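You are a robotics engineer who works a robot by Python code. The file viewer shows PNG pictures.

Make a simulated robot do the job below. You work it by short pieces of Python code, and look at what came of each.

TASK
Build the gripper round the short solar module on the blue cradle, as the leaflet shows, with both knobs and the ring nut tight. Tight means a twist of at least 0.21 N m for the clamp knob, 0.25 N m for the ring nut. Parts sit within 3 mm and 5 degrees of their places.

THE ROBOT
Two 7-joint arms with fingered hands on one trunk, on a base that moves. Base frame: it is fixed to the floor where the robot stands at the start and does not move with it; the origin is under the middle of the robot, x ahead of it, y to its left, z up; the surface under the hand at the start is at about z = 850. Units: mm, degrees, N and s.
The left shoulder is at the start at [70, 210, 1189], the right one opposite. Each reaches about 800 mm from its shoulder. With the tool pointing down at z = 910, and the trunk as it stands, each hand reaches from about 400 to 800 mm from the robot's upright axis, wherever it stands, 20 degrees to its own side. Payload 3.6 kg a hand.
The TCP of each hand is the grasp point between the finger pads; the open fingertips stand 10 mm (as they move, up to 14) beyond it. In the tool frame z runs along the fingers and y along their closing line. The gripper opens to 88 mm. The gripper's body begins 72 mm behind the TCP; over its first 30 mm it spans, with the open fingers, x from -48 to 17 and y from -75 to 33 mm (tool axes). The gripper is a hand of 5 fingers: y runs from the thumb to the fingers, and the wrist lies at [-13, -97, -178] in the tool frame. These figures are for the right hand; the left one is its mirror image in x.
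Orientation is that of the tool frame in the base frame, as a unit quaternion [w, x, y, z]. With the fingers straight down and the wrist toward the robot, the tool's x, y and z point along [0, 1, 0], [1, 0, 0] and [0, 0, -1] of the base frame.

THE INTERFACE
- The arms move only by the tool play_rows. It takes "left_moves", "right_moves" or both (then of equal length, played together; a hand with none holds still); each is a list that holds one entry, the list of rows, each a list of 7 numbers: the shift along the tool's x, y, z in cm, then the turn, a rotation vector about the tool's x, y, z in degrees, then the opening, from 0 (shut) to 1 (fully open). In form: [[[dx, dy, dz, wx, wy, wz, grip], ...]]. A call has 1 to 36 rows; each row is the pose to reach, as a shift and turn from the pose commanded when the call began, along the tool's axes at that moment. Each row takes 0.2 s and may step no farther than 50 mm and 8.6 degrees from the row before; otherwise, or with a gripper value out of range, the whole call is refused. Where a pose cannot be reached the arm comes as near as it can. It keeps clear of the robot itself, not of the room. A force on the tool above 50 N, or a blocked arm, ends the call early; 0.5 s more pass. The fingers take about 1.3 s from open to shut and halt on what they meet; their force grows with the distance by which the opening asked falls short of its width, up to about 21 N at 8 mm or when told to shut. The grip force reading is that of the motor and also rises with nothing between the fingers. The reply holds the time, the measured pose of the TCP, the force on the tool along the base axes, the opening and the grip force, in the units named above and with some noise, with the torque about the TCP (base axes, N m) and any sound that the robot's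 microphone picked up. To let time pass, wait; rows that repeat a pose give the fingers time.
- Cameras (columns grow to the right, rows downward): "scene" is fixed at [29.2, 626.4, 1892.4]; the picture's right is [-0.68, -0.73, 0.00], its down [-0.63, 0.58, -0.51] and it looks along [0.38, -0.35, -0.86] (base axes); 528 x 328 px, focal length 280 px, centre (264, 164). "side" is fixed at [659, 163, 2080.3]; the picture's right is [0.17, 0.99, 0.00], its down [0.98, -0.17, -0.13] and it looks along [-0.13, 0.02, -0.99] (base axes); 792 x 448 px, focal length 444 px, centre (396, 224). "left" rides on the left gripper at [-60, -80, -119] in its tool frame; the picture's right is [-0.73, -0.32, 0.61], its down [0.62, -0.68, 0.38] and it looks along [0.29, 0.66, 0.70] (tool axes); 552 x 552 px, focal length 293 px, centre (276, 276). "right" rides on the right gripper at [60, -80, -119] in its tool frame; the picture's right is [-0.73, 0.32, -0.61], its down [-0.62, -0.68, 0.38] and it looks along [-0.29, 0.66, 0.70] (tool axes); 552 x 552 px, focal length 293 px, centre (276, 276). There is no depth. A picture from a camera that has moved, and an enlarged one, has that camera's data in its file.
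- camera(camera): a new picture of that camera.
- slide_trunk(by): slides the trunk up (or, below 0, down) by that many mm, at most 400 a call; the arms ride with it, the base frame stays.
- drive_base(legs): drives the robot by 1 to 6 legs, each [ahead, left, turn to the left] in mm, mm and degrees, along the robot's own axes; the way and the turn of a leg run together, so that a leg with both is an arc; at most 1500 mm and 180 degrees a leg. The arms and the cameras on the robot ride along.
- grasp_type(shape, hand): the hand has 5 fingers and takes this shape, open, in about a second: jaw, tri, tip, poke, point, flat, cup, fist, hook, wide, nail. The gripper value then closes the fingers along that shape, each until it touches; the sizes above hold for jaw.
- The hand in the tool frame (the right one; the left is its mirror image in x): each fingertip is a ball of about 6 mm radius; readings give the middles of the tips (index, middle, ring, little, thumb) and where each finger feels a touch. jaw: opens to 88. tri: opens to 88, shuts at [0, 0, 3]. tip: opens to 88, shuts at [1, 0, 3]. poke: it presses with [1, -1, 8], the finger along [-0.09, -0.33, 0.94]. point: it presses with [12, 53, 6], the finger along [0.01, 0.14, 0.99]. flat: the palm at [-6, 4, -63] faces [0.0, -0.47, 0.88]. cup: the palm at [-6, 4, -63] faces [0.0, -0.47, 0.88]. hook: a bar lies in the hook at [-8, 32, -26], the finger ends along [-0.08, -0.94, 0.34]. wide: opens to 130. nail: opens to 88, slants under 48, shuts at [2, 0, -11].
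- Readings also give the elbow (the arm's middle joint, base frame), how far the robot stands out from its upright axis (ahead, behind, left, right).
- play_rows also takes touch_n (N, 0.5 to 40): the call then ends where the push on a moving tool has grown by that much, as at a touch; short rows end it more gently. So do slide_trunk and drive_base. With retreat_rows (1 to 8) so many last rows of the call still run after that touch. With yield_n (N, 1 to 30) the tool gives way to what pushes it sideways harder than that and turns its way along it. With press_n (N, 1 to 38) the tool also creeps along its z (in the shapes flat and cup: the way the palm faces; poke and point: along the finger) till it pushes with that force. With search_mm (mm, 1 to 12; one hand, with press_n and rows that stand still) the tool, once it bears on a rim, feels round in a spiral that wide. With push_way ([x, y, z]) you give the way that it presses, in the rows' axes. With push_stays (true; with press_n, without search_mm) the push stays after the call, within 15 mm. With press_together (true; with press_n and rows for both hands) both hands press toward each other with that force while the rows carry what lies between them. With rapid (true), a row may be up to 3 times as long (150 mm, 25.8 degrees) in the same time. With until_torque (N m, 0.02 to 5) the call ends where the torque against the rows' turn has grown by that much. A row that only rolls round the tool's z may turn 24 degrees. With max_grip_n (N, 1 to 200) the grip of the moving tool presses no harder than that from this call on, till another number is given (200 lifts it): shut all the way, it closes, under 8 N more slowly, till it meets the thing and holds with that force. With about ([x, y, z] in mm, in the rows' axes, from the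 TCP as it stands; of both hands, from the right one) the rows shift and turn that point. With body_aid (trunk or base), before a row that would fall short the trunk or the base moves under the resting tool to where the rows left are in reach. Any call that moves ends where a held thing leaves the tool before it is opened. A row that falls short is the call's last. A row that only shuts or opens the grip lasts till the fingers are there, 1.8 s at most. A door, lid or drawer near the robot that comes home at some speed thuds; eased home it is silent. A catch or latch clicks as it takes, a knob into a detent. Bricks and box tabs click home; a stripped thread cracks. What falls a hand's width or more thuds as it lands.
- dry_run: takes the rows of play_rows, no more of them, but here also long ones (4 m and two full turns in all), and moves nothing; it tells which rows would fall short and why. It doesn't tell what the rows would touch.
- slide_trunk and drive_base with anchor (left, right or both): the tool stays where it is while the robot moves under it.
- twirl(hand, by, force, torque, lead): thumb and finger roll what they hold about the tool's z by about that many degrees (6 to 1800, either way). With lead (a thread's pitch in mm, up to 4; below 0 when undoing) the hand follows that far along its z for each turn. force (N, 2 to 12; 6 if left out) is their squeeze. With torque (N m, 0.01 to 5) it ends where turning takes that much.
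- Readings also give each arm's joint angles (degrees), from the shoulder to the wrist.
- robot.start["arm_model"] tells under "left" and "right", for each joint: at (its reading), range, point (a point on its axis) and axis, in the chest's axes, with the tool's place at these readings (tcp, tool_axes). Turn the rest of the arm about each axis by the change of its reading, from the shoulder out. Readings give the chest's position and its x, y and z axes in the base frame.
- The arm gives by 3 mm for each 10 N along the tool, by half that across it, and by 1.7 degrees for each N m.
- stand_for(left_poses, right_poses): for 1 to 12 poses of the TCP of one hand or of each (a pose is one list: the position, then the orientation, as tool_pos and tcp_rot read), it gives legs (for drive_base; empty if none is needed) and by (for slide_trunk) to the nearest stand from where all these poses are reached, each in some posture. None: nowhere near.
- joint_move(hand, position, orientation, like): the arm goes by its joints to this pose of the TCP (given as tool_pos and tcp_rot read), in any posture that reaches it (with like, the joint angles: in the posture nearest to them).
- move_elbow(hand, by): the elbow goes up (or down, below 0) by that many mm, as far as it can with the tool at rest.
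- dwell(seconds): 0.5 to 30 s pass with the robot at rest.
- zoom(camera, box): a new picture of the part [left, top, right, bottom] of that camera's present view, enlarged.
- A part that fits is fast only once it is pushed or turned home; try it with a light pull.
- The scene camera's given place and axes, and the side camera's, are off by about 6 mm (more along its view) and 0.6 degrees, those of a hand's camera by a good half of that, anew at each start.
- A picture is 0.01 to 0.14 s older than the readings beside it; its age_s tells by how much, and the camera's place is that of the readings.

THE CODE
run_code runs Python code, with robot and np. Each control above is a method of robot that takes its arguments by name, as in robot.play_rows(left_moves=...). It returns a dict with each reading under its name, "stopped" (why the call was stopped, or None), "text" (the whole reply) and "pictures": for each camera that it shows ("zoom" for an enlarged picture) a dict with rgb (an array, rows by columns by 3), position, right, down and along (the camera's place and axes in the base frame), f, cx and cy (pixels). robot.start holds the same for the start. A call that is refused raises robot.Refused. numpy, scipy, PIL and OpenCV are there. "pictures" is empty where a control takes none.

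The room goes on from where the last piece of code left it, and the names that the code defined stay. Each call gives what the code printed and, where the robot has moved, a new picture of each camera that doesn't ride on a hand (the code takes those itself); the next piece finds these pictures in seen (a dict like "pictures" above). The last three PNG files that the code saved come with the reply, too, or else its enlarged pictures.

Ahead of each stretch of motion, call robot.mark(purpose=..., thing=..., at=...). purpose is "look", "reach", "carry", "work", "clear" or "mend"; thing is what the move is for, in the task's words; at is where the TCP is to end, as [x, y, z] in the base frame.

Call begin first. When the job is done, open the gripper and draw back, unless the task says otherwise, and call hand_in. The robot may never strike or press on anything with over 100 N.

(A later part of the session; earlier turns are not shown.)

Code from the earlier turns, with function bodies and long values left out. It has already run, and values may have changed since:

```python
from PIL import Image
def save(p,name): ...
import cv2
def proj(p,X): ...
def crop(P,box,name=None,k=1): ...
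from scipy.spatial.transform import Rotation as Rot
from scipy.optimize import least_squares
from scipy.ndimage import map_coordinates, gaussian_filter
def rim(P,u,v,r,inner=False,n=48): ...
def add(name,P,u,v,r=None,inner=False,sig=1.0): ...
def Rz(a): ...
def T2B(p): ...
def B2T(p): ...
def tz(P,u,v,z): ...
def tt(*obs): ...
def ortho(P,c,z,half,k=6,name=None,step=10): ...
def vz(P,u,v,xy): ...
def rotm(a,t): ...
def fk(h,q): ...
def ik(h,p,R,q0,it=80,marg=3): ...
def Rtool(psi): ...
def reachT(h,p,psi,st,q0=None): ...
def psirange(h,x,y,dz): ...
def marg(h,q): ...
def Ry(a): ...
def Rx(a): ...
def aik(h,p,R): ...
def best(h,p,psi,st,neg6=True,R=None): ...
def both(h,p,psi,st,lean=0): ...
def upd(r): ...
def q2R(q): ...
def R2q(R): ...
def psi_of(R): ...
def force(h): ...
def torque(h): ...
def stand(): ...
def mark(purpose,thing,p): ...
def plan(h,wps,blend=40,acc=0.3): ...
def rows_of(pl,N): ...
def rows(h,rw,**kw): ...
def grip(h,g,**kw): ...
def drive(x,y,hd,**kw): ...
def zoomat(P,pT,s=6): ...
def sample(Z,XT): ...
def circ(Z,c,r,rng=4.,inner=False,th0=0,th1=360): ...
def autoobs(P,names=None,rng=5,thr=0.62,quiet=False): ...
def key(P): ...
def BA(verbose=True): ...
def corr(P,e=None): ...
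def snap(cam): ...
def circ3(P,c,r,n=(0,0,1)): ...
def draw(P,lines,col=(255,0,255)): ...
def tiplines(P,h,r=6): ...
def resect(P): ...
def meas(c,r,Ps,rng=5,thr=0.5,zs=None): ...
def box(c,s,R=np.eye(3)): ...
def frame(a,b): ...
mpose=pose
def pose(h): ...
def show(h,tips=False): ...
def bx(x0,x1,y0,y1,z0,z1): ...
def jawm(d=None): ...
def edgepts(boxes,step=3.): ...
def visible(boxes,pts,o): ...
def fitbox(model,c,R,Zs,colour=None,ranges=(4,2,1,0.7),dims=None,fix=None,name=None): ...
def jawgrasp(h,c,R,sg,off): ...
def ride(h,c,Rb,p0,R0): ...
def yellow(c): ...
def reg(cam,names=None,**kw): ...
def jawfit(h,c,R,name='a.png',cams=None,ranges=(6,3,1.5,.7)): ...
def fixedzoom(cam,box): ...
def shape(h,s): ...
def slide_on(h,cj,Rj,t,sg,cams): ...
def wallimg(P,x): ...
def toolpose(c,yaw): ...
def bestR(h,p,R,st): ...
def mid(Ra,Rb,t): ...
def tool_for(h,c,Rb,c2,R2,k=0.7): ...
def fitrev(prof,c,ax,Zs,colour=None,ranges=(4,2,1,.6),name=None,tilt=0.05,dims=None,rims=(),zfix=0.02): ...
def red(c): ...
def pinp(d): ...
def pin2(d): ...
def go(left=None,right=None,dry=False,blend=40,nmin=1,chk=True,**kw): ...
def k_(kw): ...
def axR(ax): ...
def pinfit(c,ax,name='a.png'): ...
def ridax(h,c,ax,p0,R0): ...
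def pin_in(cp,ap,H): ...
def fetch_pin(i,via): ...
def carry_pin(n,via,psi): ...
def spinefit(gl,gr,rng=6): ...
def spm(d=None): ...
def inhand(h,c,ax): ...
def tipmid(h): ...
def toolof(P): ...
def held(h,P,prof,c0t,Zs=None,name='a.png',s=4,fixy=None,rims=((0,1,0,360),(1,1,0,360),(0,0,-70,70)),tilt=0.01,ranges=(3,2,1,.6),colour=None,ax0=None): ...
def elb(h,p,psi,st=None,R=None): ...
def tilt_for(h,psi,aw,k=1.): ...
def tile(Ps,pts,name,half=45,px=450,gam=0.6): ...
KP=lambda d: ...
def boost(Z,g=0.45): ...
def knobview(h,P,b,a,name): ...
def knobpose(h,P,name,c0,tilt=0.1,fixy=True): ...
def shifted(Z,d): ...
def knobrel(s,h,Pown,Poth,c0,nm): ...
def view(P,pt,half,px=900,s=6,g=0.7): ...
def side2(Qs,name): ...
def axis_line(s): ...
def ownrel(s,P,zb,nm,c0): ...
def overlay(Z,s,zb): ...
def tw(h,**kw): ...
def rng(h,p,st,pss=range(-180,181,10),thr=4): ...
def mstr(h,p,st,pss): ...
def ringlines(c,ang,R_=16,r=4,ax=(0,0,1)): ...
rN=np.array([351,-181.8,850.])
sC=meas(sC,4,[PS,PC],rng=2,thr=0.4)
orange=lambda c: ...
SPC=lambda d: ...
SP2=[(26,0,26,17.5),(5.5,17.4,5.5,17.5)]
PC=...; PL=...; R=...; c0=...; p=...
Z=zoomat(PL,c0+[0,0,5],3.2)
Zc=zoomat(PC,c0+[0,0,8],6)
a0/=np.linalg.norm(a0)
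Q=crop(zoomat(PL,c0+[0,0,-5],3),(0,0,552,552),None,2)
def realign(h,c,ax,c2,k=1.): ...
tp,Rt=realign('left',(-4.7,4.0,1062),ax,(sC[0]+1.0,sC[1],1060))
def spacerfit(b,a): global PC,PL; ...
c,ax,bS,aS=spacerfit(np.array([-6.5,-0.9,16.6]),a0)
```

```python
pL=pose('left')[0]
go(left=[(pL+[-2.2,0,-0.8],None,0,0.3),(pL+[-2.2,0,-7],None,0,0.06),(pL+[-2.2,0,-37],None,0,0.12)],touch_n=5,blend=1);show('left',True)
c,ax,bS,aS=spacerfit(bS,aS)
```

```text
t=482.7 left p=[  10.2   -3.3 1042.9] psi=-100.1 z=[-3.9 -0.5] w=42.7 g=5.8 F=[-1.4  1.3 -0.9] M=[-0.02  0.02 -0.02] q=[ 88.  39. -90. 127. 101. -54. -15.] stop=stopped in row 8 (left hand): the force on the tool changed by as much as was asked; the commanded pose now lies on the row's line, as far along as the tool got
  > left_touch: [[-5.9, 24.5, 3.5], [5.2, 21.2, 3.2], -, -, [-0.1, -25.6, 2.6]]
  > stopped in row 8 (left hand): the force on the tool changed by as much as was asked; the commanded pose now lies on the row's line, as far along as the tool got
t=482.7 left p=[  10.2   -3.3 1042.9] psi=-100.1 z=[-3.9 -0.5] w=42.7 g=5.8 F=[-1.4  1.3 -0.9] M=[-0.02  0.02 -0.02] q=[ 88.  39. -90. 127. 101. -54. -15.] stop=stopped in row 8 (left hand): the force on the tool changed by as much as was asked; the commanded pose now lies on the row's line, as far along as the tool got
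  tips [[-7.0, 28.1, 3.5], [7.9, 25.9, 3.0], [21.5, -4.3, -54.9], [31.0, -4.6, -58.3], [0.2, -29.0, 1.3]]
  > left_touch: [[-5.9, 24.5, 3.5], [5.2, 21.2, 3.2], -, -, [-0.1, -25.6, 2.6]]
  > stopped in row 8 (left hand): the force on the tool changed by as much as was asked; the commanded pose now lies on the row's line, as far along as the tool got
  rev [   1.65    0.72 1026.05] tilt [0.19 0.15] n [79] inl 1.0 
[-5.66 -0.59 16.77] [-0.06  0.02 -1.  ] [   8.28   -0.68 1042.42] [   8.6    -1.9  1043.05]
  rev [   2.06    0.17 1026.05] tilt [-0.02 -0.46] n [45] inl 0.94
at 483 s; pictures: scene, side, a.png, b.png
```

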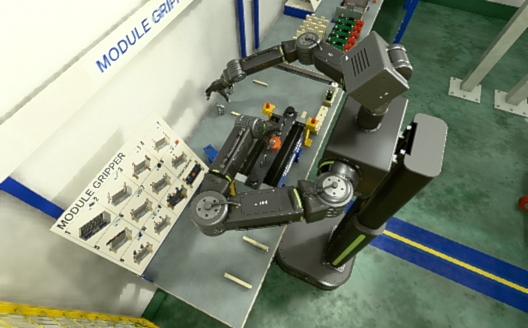

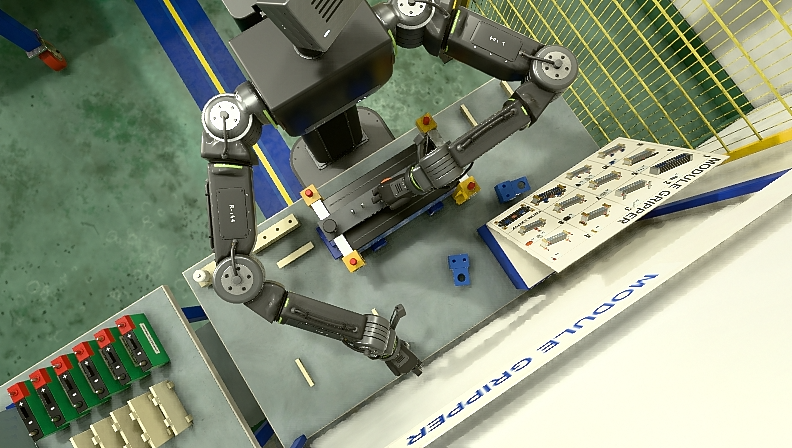

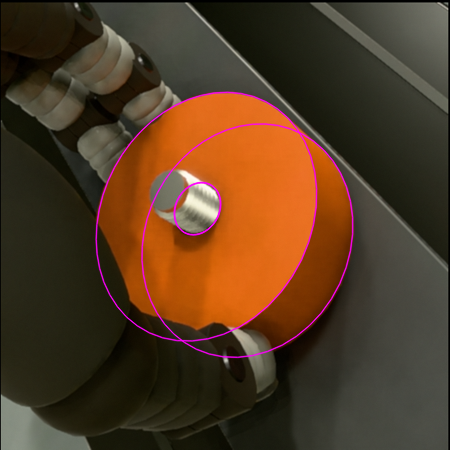

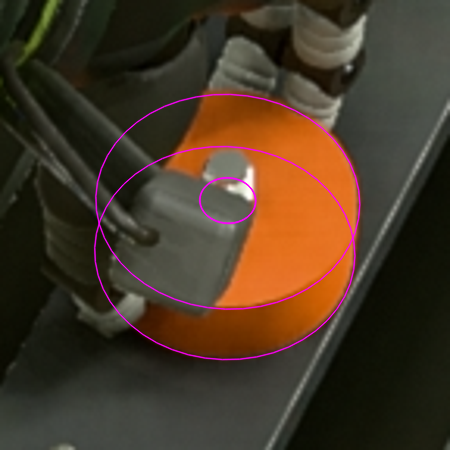

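```python
def fitgen(pts,x0,Zs,prior,ranges=(3,2,1,.6),colour=None):
    x0=np.array(x0,float);x=x0.copy();prior=np.array(prior,float)
    ims=[gaussian_filter(np.asarray(Z['rgb']).astype(float),(1,1,0)) for Z in Zs];Cs=[corr(Z) for Z in Zs]
    for rg in ranges:
        M=[]
        for Z,im,C in zip(Zs,ims,Cs):
            o=B2T(C['position']);W,tg=pts(x,o);uv=proj(C,T2B(W));t=proj(C,T2B(W+tg*.2))-uv;t/=np.linalg.norm(t,axis=1)[:,None];n=t[:,::-1]*[1,-1]
            k=Z['f']/np.linalg.norm(o-W.mean(0));s=np.arange(-rg*k-3,rg*k+3,0.25);q=uv[:,None]+n[:,None]*s[None,:,None]-.5
            col=np.mean([np.stack([map_coordinates(im[...,j],[q[...,1]+a*t[:,None,1],q[...,0]+a*t[:,None,0]],order=1,mode='nearest') for j in range(3)],-1) for a in(-1.5,0,1.5)],0)
            g=np.linalg.norm(np.sqrt(col[:,12:]+4)-np.sqrt(col[:,:-12]+4),axis=-1);sm=s[6:-6]
            if colour: g=g*(colour(col[:,12:])|colour(col[:,:-12]))
            j=(np.minimum(g,1.5+.1*g)*np.exp(-.5*(sm/(rg*k))**2)).argmax(1);gm=g[np.arange(len(j)),j]
            ok=(gm>0.3)&(j>0)&(j<len(sm)-1)&(uv>3).all(1)&(uv[:,0]<im.shape[1]-3)&(uv[:,1]<im.shape[0]-3)
            M.append((C,o,ok,(uv+n*sm[j][:,None])[ok],n[ok],k))
        def fun(x): return np.concatenate([((proj(C,T2B(pts(x,o)[0][ok]))-m)*n).sum(1)/k for C,o,ok,m,n,k in M])
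        s=least_squares(lambda x:np.concatenate([fun(x),(x-x0)*prior]),x,loss=lambda z:np.array([np.where(np.arange(len(z))<len(z)-len(x),a,b) for a,b in((np.log1p(z),z),(1/(1+z),1+0*z),(-1/(1+z)**2,0*z))]),f_scale=max(rg/4,.2));x=s.x
    print('  gen',x.round(2),'n',[int(m[2].sum()) for m in M],'inl',(abs(fun(x))<.4).mean().round(2));return x
def nutpts(x,o):
    c=x[:3];R=Rot.from_rotvec([x[4],x[5],0],degrees=True).as_matrix()@Rz(x[3]);Rr,r,hc,rb,hb=x[6:11];P=[];T=[]
    for a in np.radians(np.arange(-45,226,9)):
        q=c+R@[Rr*np.cos(a),0,hc+Rr*np.sin(a)];t=R@[-np.sin(a),0,np.cos(a)];v=q-o;e=np.cross(t,v);e/=np.linalg.norm(e)
        P+=[q+r*e,q-r*e];T+=[t,t]
    ax=R[:,2];v=o-c;v-=ax*(v@ax);v/=np.linalg.norm(v);w=np.cross(ax,v)
    for s in(-1,1):
        for z in np.linspace(2,hb-4,5): P.append(c+ax*z+s*w*rb);T.append(ax)
    for a in np.radians(np.arange(-80,81,10)): P.append(c+rb*(v*np.cos(a)+w*np.sin(a)));T.append(-v*np.sin(a)+w*np.cos(a))
    return np.array(P),np.array(T)
def drawpts(Q,W):
    im=np.ascontiguousarray(Q['rgb']).copy()
    for u,v in proj(corr(Q),T2B(W)): cv2.circle(im,(int(u*16-8),int(v*16-8)),32,(255,0,255),-1,cv2.LINE_AA,4)
    Q=dict(Q);Q['rgb']=im;return Q
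def nutshow(x,Ps,name,half=38):
    out=[]
    for P in Ps:
        Q=view(P,x[:3]+[0,0,28],half,600,s=6 if P['cam'] in('side','scene') or np.linalg.norm(B2T(P['position'])-x[:3])>330 else 3);out.append(cv2.resize(drawpts(Q,nutpts(x,B2T(corr(Q)['position']))[0])['rgb'],(600,600)))
    Image.fromarray(np.hstack(out)).save(name)
PR=snap('right');PS=snap('side');PC=snap('scene')
x0=[351,-181.8,850,9.5,0,0,17.3,4.2,36,14,18]
Zs=[zoomat(PR,rN+[0,0,28],4),zoomat(PC,rN+[0,0,28],6)]
xN=fitgen(nutpts,x0,Zs,[.02,.02,1,.02,3,3,.1,.1,.1,.1,1])
nutshow(xN,[PR,PC,PS],'a.png');print(toolof(PR)[0],mpose('right')[0],pose('right')[0])
```

```text
gen [ 351.09 -182.12  849.64    9.83    0.01    0.02   17.62    4.03   35.07   14.84   18.  ] n [81, 84] inl 0.87
[ 350.83 -181.19  943.56] [ 351.01 -180.77  942.1 ] [ 350.66 -180.29  942.06]
at 483 s; pictures: scene, side, a.png
```

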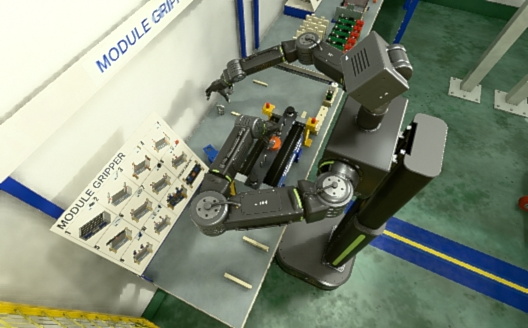

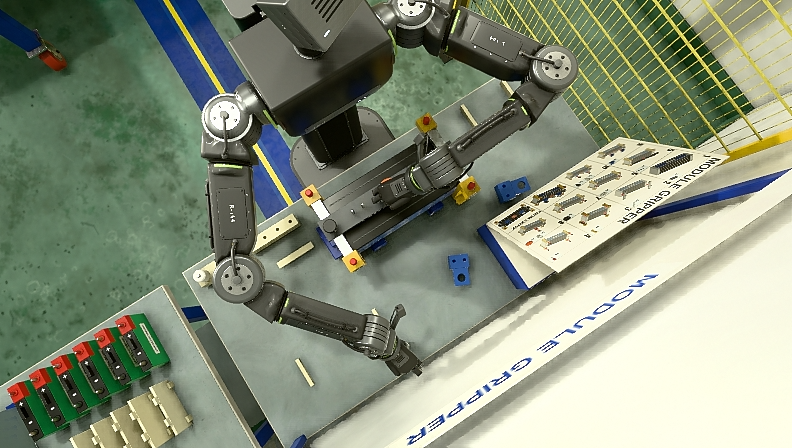

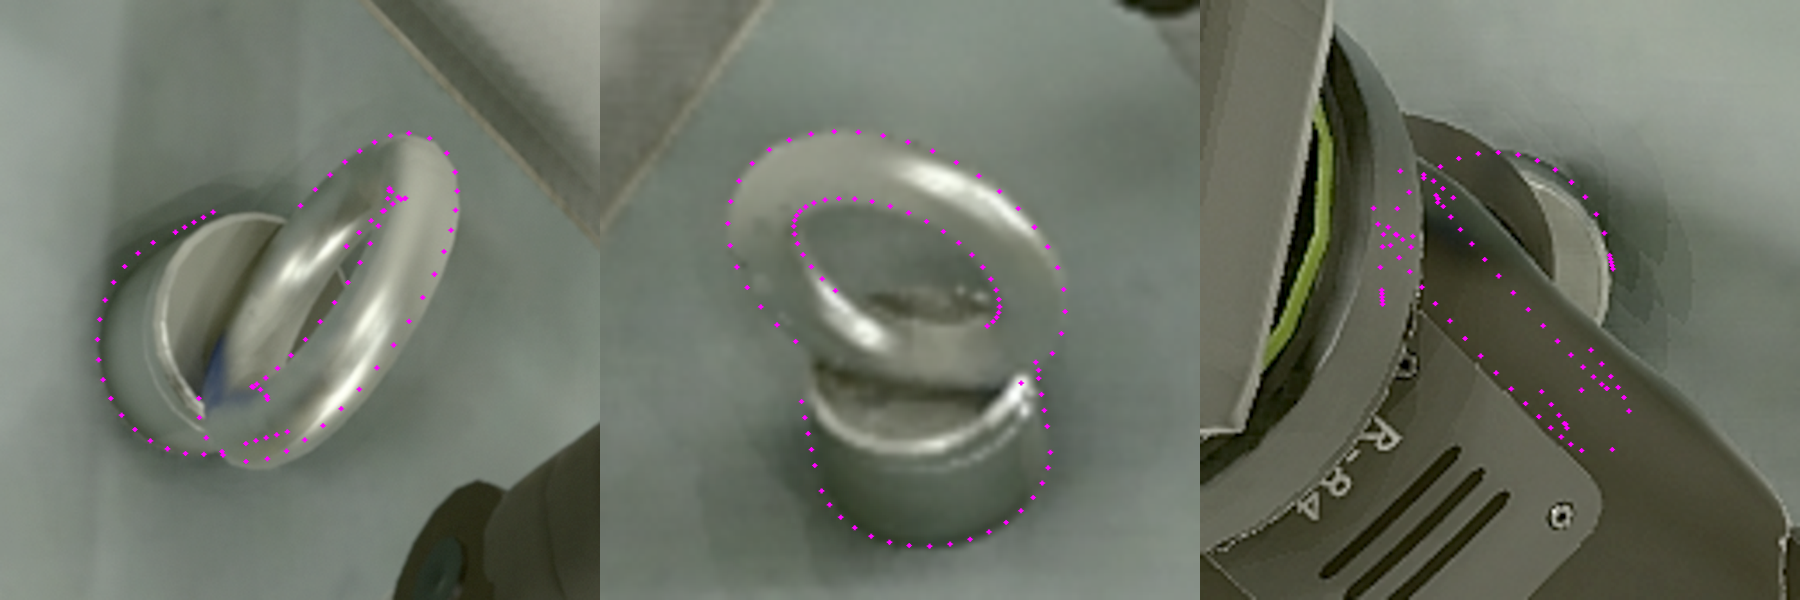

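```python
mark('clear','spacer',(130,330,1100))
grip('left',0.72)
pL,RL=pose('left')
psN=-45;tN=np.array([351.1,-182.1,863.5])-Rtool(psN)@[0,-1,0]
WL=[((pL[0],pL[1],1105),RL),((70,180,1125),-94),((130,330,1100),-88)]
WR=[((tN[0],tN[1],915),psN+4,0.8),(tN+[0,0,8],psN,0.58,0.5)]
if go(left=WL,right=WR,dry=True,blend=25):
    mark('reach','ring nut',tN)
    go(left=WL,right=WR,blend=25);show('right',True)
    PR=snap('right');PL=snap('left');PS=snap('side');PC=snap('scene')
    save(view(PR,rN+[0,0,25],50,s=2.5),'a.png');tile([PS,PC,PL],[sC],'b.png',45,500);print(toolof(PR)[0],pose('right')[0])
```

```text
t=484.3 left p=[  10.2   -3.2 1042.7] psi=-100.0 z=[-3.9 -0.5] w=64.4 g=0.0 F=[-0.  -0.9  0.3] M=[-0.03  0.    0.01] q=[ 88.  40. -90. 127. 101. -54. -15.] stop=None
  tips [[-6.2, 37.4, 2.6], [7.9, 38.0, 3.6], [21.0, -5.7, -47.7], [30.9, -7.3, -51.6], [0.1, -39.7, 4.0]]
  > left_mean force: [-0.43, 0.28, -0.2]
13 rows: every row is in reach
t=488.4 left p=[ 131.2  329.8 1102.4] psi=-88.2 z=[0.1 0.1] w=64.4 g=0.1 F=[-0.7 -0.4 -0.2] M=[-0.02 -0.02  0.  ] q=[ 110.   75. -104.   96.  130.  -81.  -69.] stop=None
t=488.4 right p=[ 351.3 -182.5  872.1] psi=-44.9 z=[-0.3 -0.1] w=51.6 g=0.1 F=[0.2 0.4 0.3] M=[ 0.02  0.   -0.02] q=[  77.   17. -101.   55.   49.  -71.   97.] stop=None
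t=488.4 right p=[ 351.3 -182.5  872.1] psi=-44.9 z=[-0.3 -0.1] w=51.6 g=0.1 F=[0.2 0.4 0.3] M=[ 0.02  0.   -0.02] q=[  77.   17. -101.   55.   49.  -71.   97.] stop=None
  tips [[6.8, 32.3, 2.6], [-6.7, 31.0, 3.5], [-20.9, -6.2, -46.3], [-30.6, -7.1, -51.9], [-1.0, -32.3, 3.5]]
[ 351.41 -182.13  874.52] [ 351.94 -183.23  871.73]
at 488 s; pictures: scene, side, a.png, b.png
```

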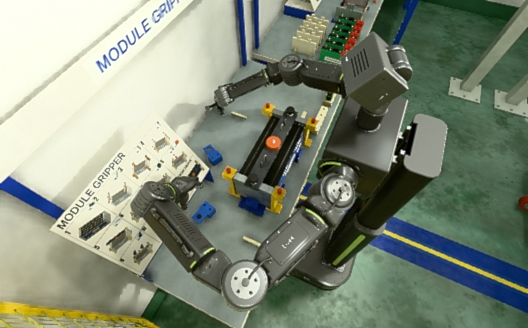

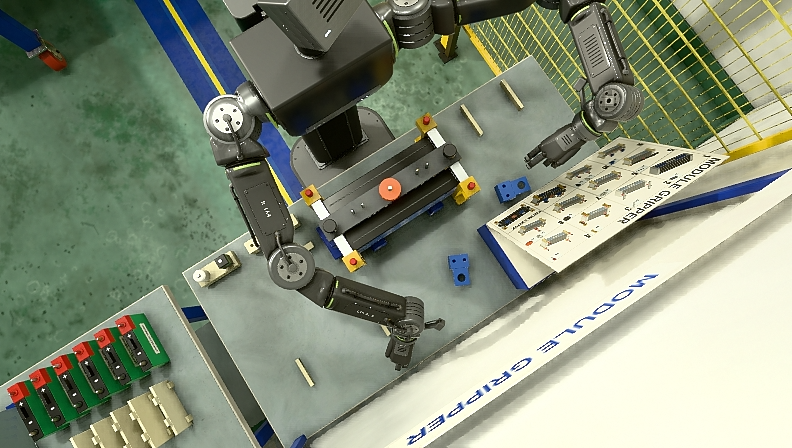

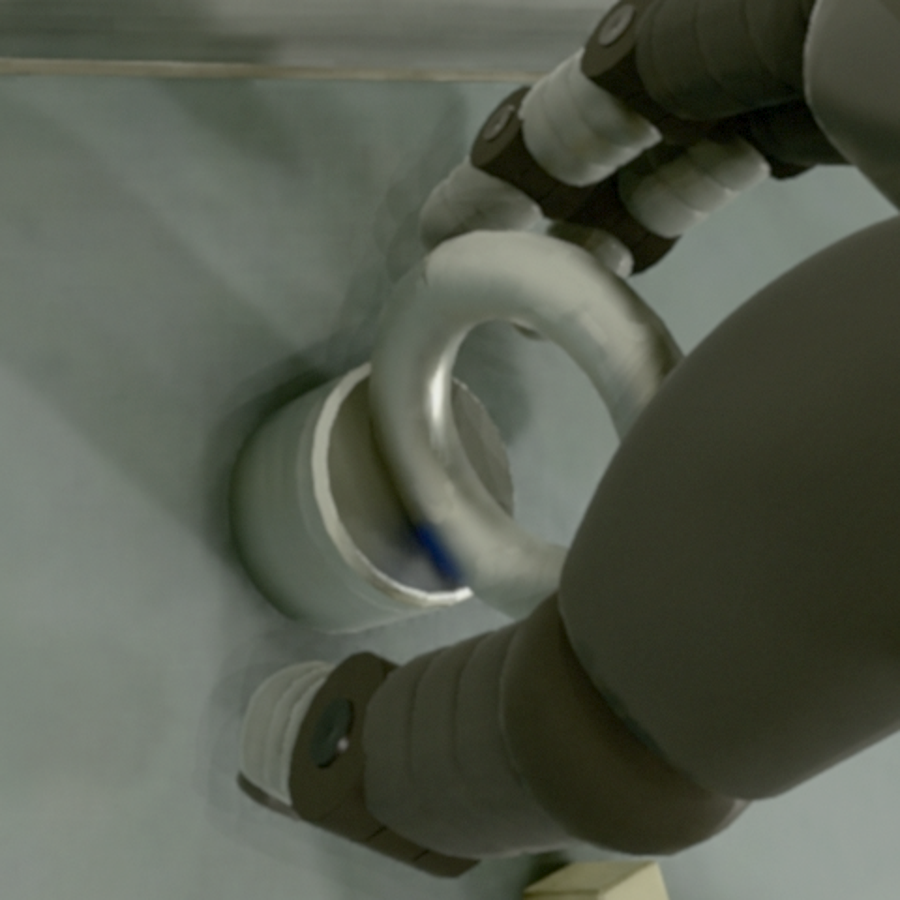

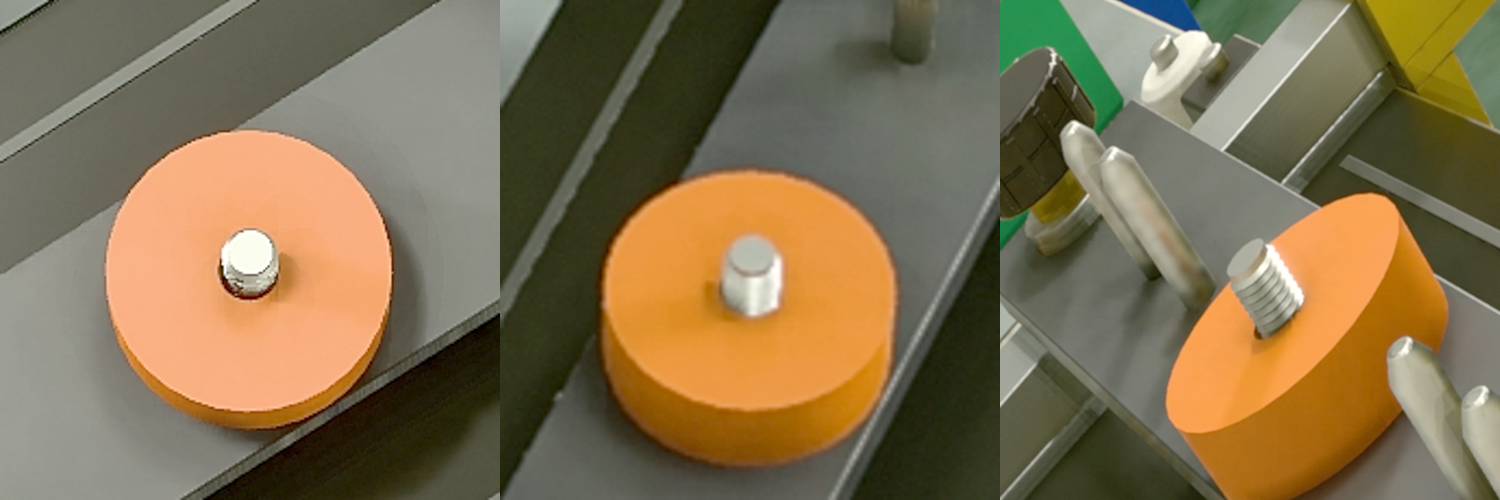

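```python
sC=meas(sC,4,[PS,PC],rng=2,thr=0.4)
go(right=[(tN+[0,0.2,0],psN,0.5,0.3)],touch_n=5)
mark('work','ring nut',tN)
grip('right',0,max_grip_n=10)
mark('carry','ring nut',(1.7,1.5,1062))
go(right=[(tN+[0,0,30],None,0,0.5)]);show('right',True)
PR=snap('right');PC=snap('scene');PS=snap('side');p,R=toolof(PR)
c0=p+R@[0,-1,15.5]
x=fitgen(nutpts,[*c0,10,0,0,18,4,35.5,14.3,18],[zoomat(PR,c0+[0,0,25],3)],[.02,.02,.2,.05,.02,.02,9,9,9,9,9])
print(R.T@(x[:3]-p));nutshow(x,[PR,PC],'a.png')
```

```text
meas [   1.72    1.52 1057.33]  side:(1.6,1.5) r4.0 q0.83 scene:(1.8,1.6) r4.5 q0.65
t=489.4 right p=[ 351.7 -182.2  863.7] psi=-44.9 z=[-0.3 -0.1] w=44.4 g=0.1 F=[-0.1  0.2  1.5] M=[ 0.    0.   -0.03] q=[  76.   17. -101.   54.   48.  -70.   97.] stop=None
t=491.3 right p=[ 351.7 -182.   863.5] psi=-44.9 z=[-0.3 -0.1] w=20.0 g=9.3 F=[ 0.9 -0.7 -0.2] M=[ 0.02 -0.01  0.  ] q=[  76.   17. -101.   54.   48.  -70.   97.] stop=None
  tips [[7.0, 14.7, 3.0], [-7.3, 15.3, 3.4], [-21.3, -6.3, -50.7], [-30.2, -7.3, -55.5], [0.5, -18.8, 2.7]]
  > right_mean force: [-0.14, 0.12, -0.09]
  > right_touch: [[4.7, 12.3, 3.4], [-5.0, 12.2, 3.2], -, -, [0.2, -14.9, 2.7]]
t=492.4 right p=[ 352.6 -182.2  892.1] psi=-44.9 z=[-0.3 -0.1] w=18.9 g=9.9 F=[ 0.3 -0.6 -1.3] M=[ 0.01 -0.    0.03] q=[ 78.  18. -99.  58.  49. -74.  97.] stop=None
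  > right_touch: [[4.7, 14.0, 3.3], [-5.1, 12.5, 2.8], -, -, [1.4, -13.4, 2.8]]
t=492.4 right p=[ 352.6 -182.2  892.1] psi=-44.9 z=[-0.3 -0.1] w=18.9 g=9.9 F=[ 0.3 -0.6 -1.3] M=[ 0.01 -0.    0.03] q=[ 78.  18. -99.  58.  49. -74.  97.] stop=None
  tips [[7.7, 14.4, 4.0], [-7.3, 15.3, 3.4], [-21.4, -6.1, -54.8], [-30.2, -6.0, -58.6], [0.8, -18.0, 3.8]]
  > right_touch: [[4.7, 14.0, 3.3], [-5.1, 12.5, 2.8], -, -, [1.4, -13.4, 2.8]]
  gen [ 351.53 -181.98  879.54   10.36   -2.     -0.01   18.      4.02   35.5    14.3    18.  ] n [49] inl 0.88
[-0.19 -1.6  13.75]
at 492 s; pictures: scene, side, a.png
```

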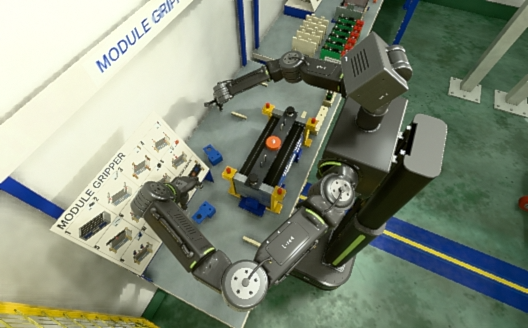

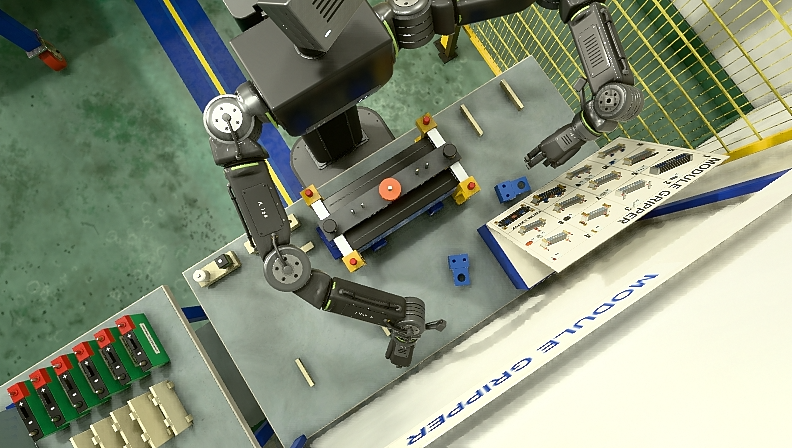

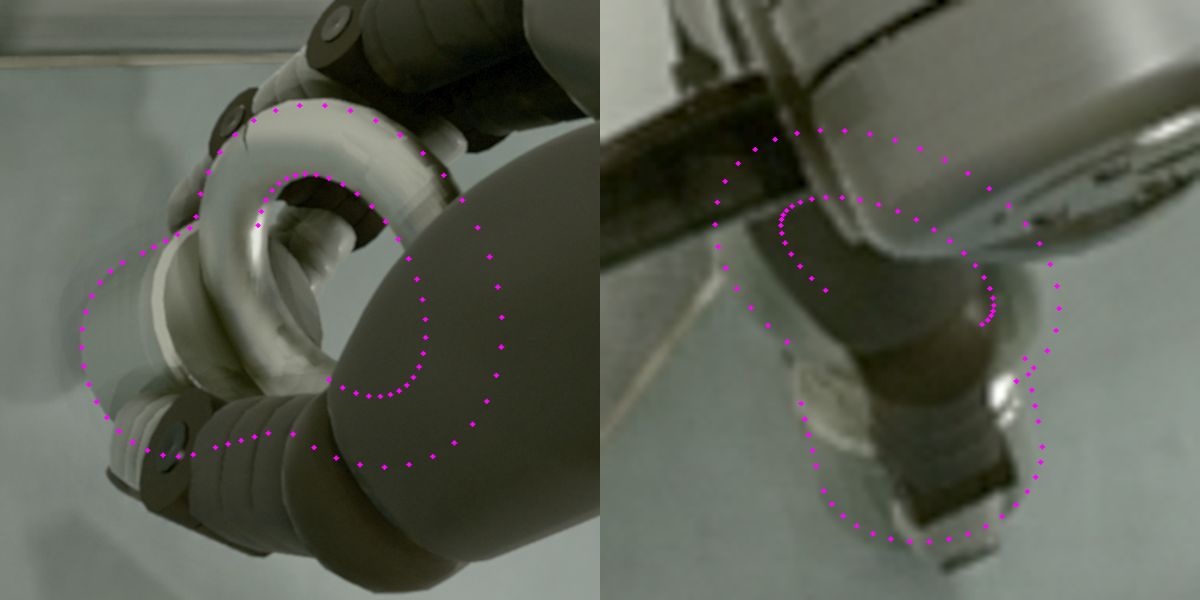

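```python
bN=np.array([0,-1.5,13.5]);psP=129;Rt=Rtool(psP);hN=np.array([sC[0],sC[1],1063.5])-Rt@bN;print(hN)
W=[((335,-180,1010),-25),((190,-125,1115),45),((hN[0]+8,hN[1]-8,1110),120),(hN,psP,None,0.5)]
if go(right=W,dry=True,blend=[50,60,20]):
    go(right=W,blend=[50,60,20]);show('right',True)
    PR=snap('right');PL=snap('left');PC=snap('scene');PS=snap('side');p,R=toolof(PR);print(p,pose('right')[0])
    c0=p+R@bN
    x=fitgen(nutpts,[*c0,psP+55,0,0,18,4,35.5,14.3,18],[zoomat(PR,c0+[0,0,25],3)],[.02,.02,.2,.05,.02,.02,9,9,9,9,9])
    print(R.T@(x[:3]-p));nutshow(x,[PR,PL,PC],'a.png',45)
```

```text
[   0.77    2.68 1077.  ]
27 rows: every row is in reach
t=498.3 right p=[   1.     1.3 1078.1] psi=128.8 z=[ 0.  -0.1] w=18.6 g=10.1 F=[ 0.2  0.  -0.6] M=[0.02 0.   0.  ] q=[ 91.  33. -84. 120. 119. -68. -46.] stop=None
  > right_touch: [[4.7, 13.0, 3.6], [-5.2, 12.7, 3.4], -, -, [0.0, -12.9, 3.0]]
t=498.3 right p=[   1.     1.3 1078.1] psi=128.8 z=[ 0.  -0.1] w=18.6 g=10.1 F=[ 0.2  0.  -0.6] M=[0.02 0.   0.  ] q=[ 91.  33. -84. 120. 119. -68. -46.] stop=None
  tips [[8.3, 16.2, 3.6], [-7.0, 16.0, 2.0], [-20.7, -3.9, -55.0], [-31.3, -5.3, -59.3], [-0.2, -17.0, 2.4]]
  > right_touch: [[4.7, 13.0, 3.6], [-5.2, 12.7, 3.4], -, -, [0.0, -12.9, 3.0]]
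[   0.2     2.53 1079.92] [   0.52    2.85 1076.18]
  gen [   0.74   -0.62 1069.04  181.94    2.52    1.78   18.      4.03   35.5    14.3    18.  ] n [54] inl 0.81
[ 1.56 -2.79 10.88]
at 498 s; pictures: scene, side, a.png
```

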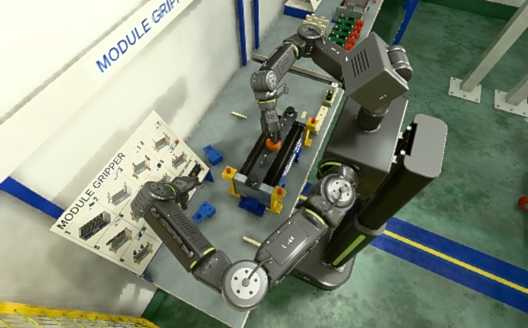

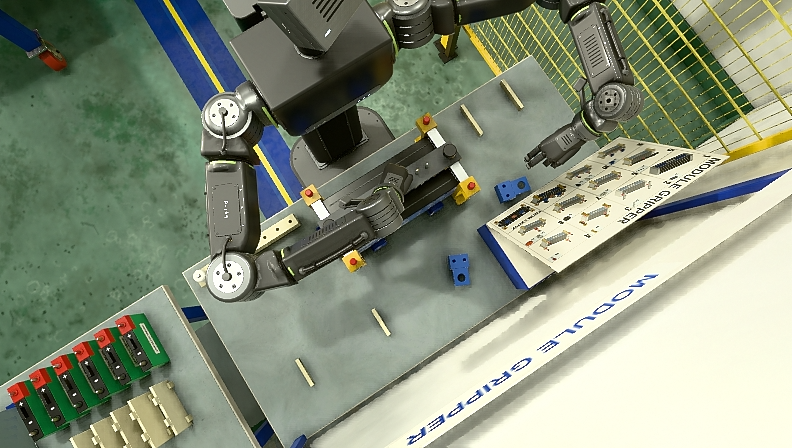

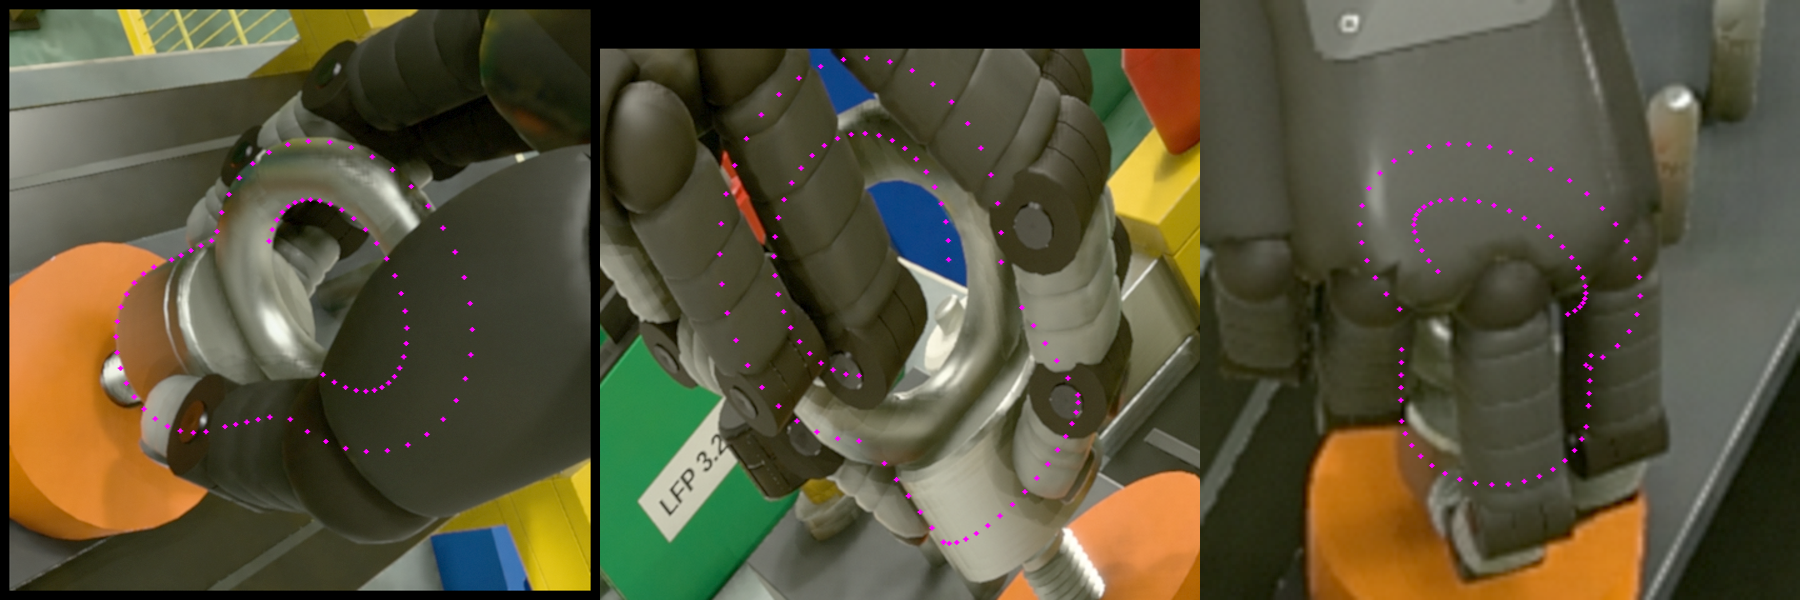

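```python
spc=meas((sC[0],sC[1],1042.5),26,[seen['side']|{'cam':'side'}] if False else [],rng=2) if False else None
bsp=np.array([1.75,1.2,1025.])
def anchor(P,pt,s,along=True):
    Z=zoomat(P,bsp+[0,0,12],3 if P['cam']=='right' else 6)
    c,ax=fitrev(SP2[:1],bsp,(0,0,1),[Z],orange,(3,2,1,.6),None,tilt=3,rims=[(0,1,0,360),(0,0,-80,80)],zfix=0.5 if P['cam']=='right' else 2)
    return shifted(zoomat(P,np.array(pt),s),bsp-c)
ZR=anchor(PR,(1.7,1.5,1080),3);ZL=anchor(PL,(1.7,1.5,1075),6)
x=fitgen(nutpts,[1.7,1.5,1062,psP+54,0,0,18,4,35.5,14.3,18],[ZR,ZL],[.02,.02,.02,.05,.03,.03,9,9,9,9,9],ranges=(2.5,1.5,1,.6))
def shw(x,Zs,name):
    out=[]
    for Z in Zs:
        Q=crop(Z,(0,0,552,552),None,900/552);Q=draw(Q,[axis_line(sC),circ3(None,sC,4)],(0,255,255));out.append(drawpts(Q,nutpts(x,B2T(corr(Q)['position']))[0]))
    side2(out,name)
shw(x,[ZR,ZL],'a.png')
```

```text
rev [   2.08   -0.78 1030.34] tilt [0.01 0.09] n [49] inl 1.0 
  rev [   3.51    0.75 1028.12] tilt [-0.07  0.03] n [55] inl 1.0 
  gen [   0.91    1.78 1061.2   180.04   -0.27    0.89   17.99    4.02   35.5    14.29   18.  ] n [50, 68] inl 0.82
at 498 s; pictures: a.png
```

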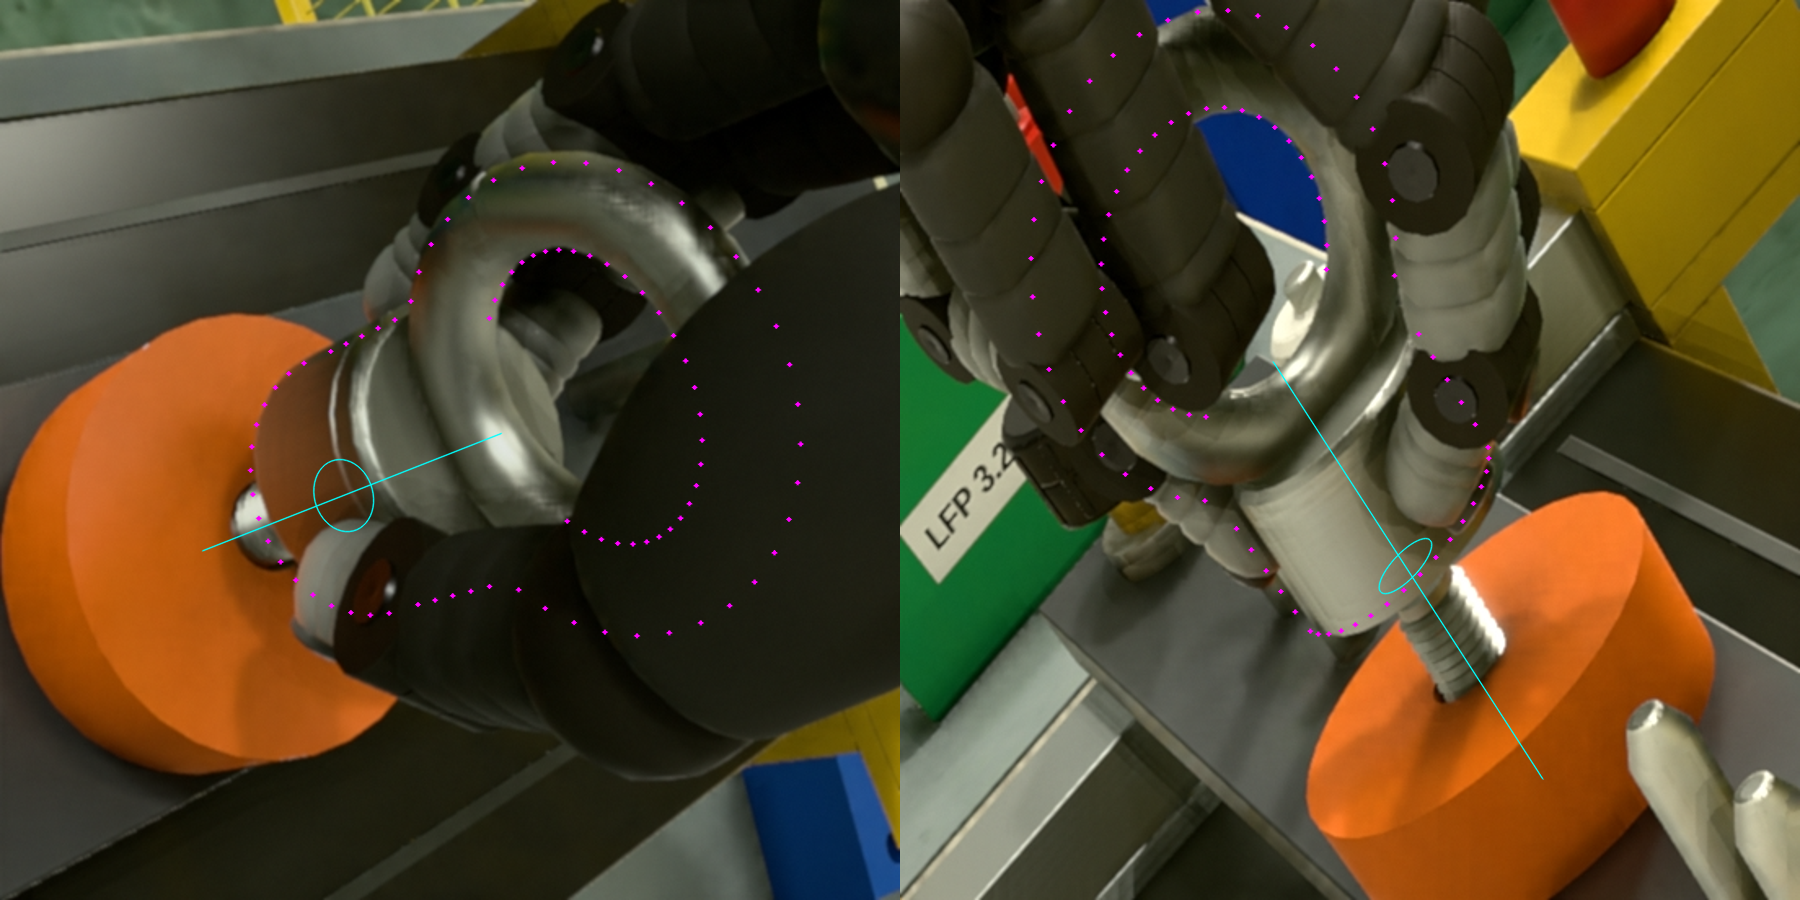

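```python
pR=pose('right')[0]
go(right=[(pR+[1.2,-0.4,-2.5],None,0,0.3),(pR+[1.2,-0.4,-17],None,0,0.06)],touch_n=4,blend=1);show('right',True)
PR=snap('right');PL=snap('left');print(pose('right')[0])
ZR=anchor(PR,(1.7,1.5,1070),3);ZL=anchor(PL,(1.7,1.5,1065),6)
zb=1061.2+pose('right')[0][2]-pR[2]
x=fitgen(nutpts,[1.7,1.5,zb,180,0,0,18,4,35.5,14.1,18],[ZR,ZL],[.02,.02,.02,.05,.03,.03,9,9,9,9,9],ranges=(2.5,1.5,1,.6));shw(x,[ZR,ZL],'a.png')
```

```text
t=500.1 right p=[   1.     2.5 1064.5] psi=128.8 z=[ 0.  -0.1] w=19.5 g=10.4 F=[ 1.3 -0.5 -0.5] M=[-0.01 -0.01  0.01] q=[ 89.  33. -85. 120. 118. -67. -47.] stop=stopped in row 6 (right hand): the force on the tool changed by as much as was asked; the commanded pose now lies on the row's line, as far along as the tool got
  > right_touch: [[6.4, 11.0, 2.7], [-4.3, 10.6, 2.9], -, -, [1.4, -15.0, 3.3]]
  > stopped in row 6 (right hand): the force on the tool changed by as much as was asked; the commanded pose now lies on the row's line, as far along as the tool got
t=500.1 right p=[   1.     2.5 1064.5] psi=128.8 z=[ 0.  -0.1] w=19.5 g=10.4 F=[ 1.3 -0.5 -0.5] M=[-0.01 -0.01  0.01] q=[ 89.  33. -85. 120. 118. -67. -47.] stop=stopped in row 6 (right hand): the force on the tool changed by as much as was asked; the commanded pose now lies on the row's line, as far along as the tool got
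  tips [[8.1, 13.2, 2.4], [-7.6, 14.2, 3.2], [-20.7, -3.9, -55.0], [-31.3, -5.3, -59.3], [1.9, -18.9, 2.4]]
  > right_touch: [[6.4, 11.0, 2.7], [-4.3, 10.6, 2.9], -, -, [1.4, -15.0, 3.3]]
  > stopped in row 6 (right hand): the force on the tool changed by as much as was asked; the commanded pose now lies on the row's line, as far along as the tool got
[   1.68    2.44 1064.19]
  rev [   1.42   -0.58 1028.77] tilt [-0.    0.09] n [48] inl 0.98 
  rev [   3.46    0.65 1028.02] tilt [ 0.03 -0.1 ] n [49] inl 0.98 
  gen [   1.1     1.77 1049.02  181.69   -0.27    2.73   17.98    4.02   35.51   14.1    18.  ] n [53, 67] inl 0.84
at 500 s; pictures: scene, side, a.png
```

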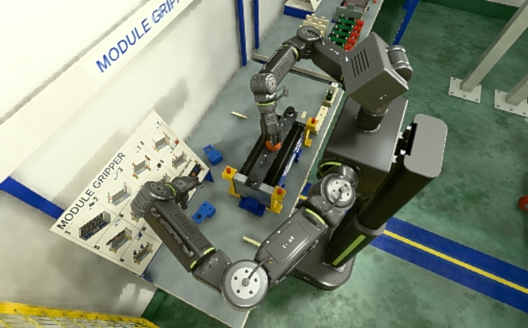

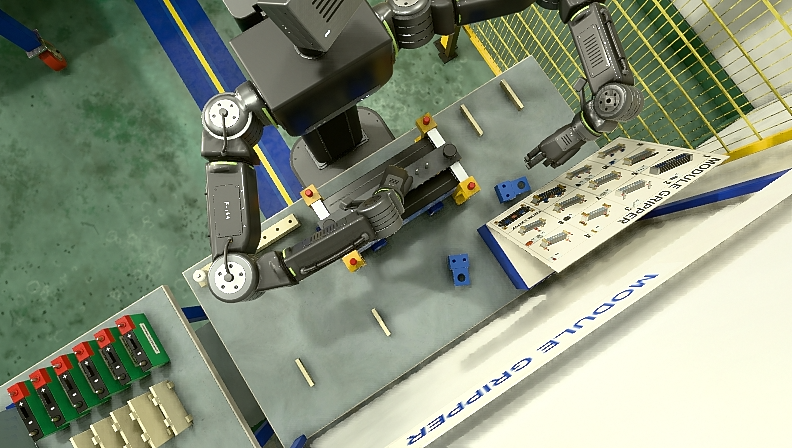

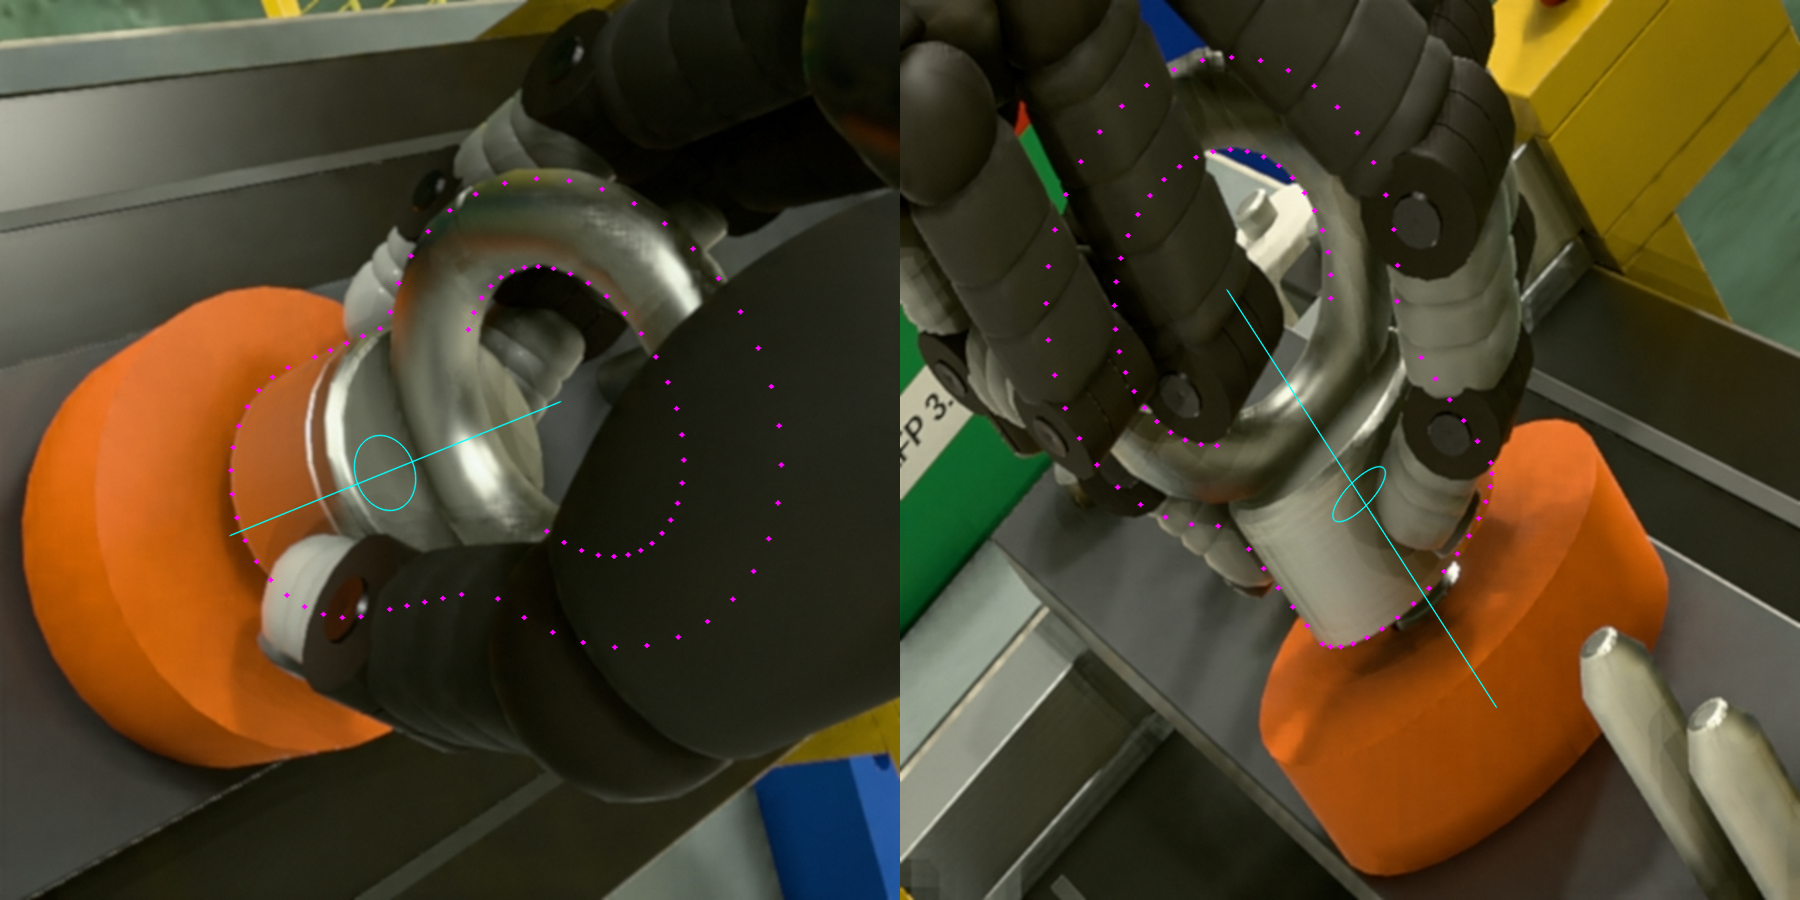

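```python
ab=[1.0,-1.8,0]
for tot in(75,70,66,60):
    rw=[[0,0,0,0,0,float(a),0] for a in np.linspace(0,tot,13)[1:]]
    tx=robot.dry_run(right_moves=[rw],about=ab)['text'].split('\n')[0];print(tot,tx)
    if tx.startswith('every'):break
tot-=4;rw=[[0,0,0,0,0,float(a),0] for a in np.linspace(0,tot,13)[1:]]
mark('work','ring nut',(1.7,2.4,1063))
r=rows('right',rw,about=ab,press_n=2.5,until_torque=0.15)
PR=snap('right');PL=snap('left');print(pose('right')[0])
ZR=anchor(PR,(1.7,1.5,1070),3);ZL=anchor(PL,(1.7,1.5,1065),6)
x=fitgen(nutpts,[1.7,1.5,1048.7,181-tot,0,0,18,4,35.5,14.1,18],[ZR,ZL],[.02,.02,.02,.05,.03,.03,9,9,9,9,9],ranges=(2.5,1.5,1,.6));shw(x,[ZR,ZL],'a.png')
```

```text
75 every row is in reach
t=503.1 right p=[   3.4    0.1 1064. ] psi=57.9 z=[0. 0.] w=19.4 g=10.0 F=[-0.9  0.6  1.6] M=[-0.03  0.01  0.05] q=[ 96.  38. -91. 143.  66. -64.  54.] stop=None
  tips [[7.6, 13.7, 2.7], [-6.8, 15.2, 3.4], [-20.7, -3.9, -55.0], [-31.3, -5.3, -59.3], [1.3, -18.0, 3.1]]
  > right_touch: [[5.6, 12.1, 2.9], [-4.9, 10.9, 3.2], -, -, [1.4, -14.0, 2.0]]
[   3.63    0.9  1064.  ]
  rev [   1.34   -0.45 1029.91] tilt [0.19 0.1 ] n [47] inl 0.98 
  rev [   3.56    1.15 1028.26] tilt [-0.06  0.  ] n [50] inl 1.0 
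  gen [   1.13    1.89 1048.24  111.82    0.46    1.23   18.      4.02   35.5    14.1    18.  ] n [55, 66] inl 0.84
at 503 s; pictures: scene, side, a.png
```

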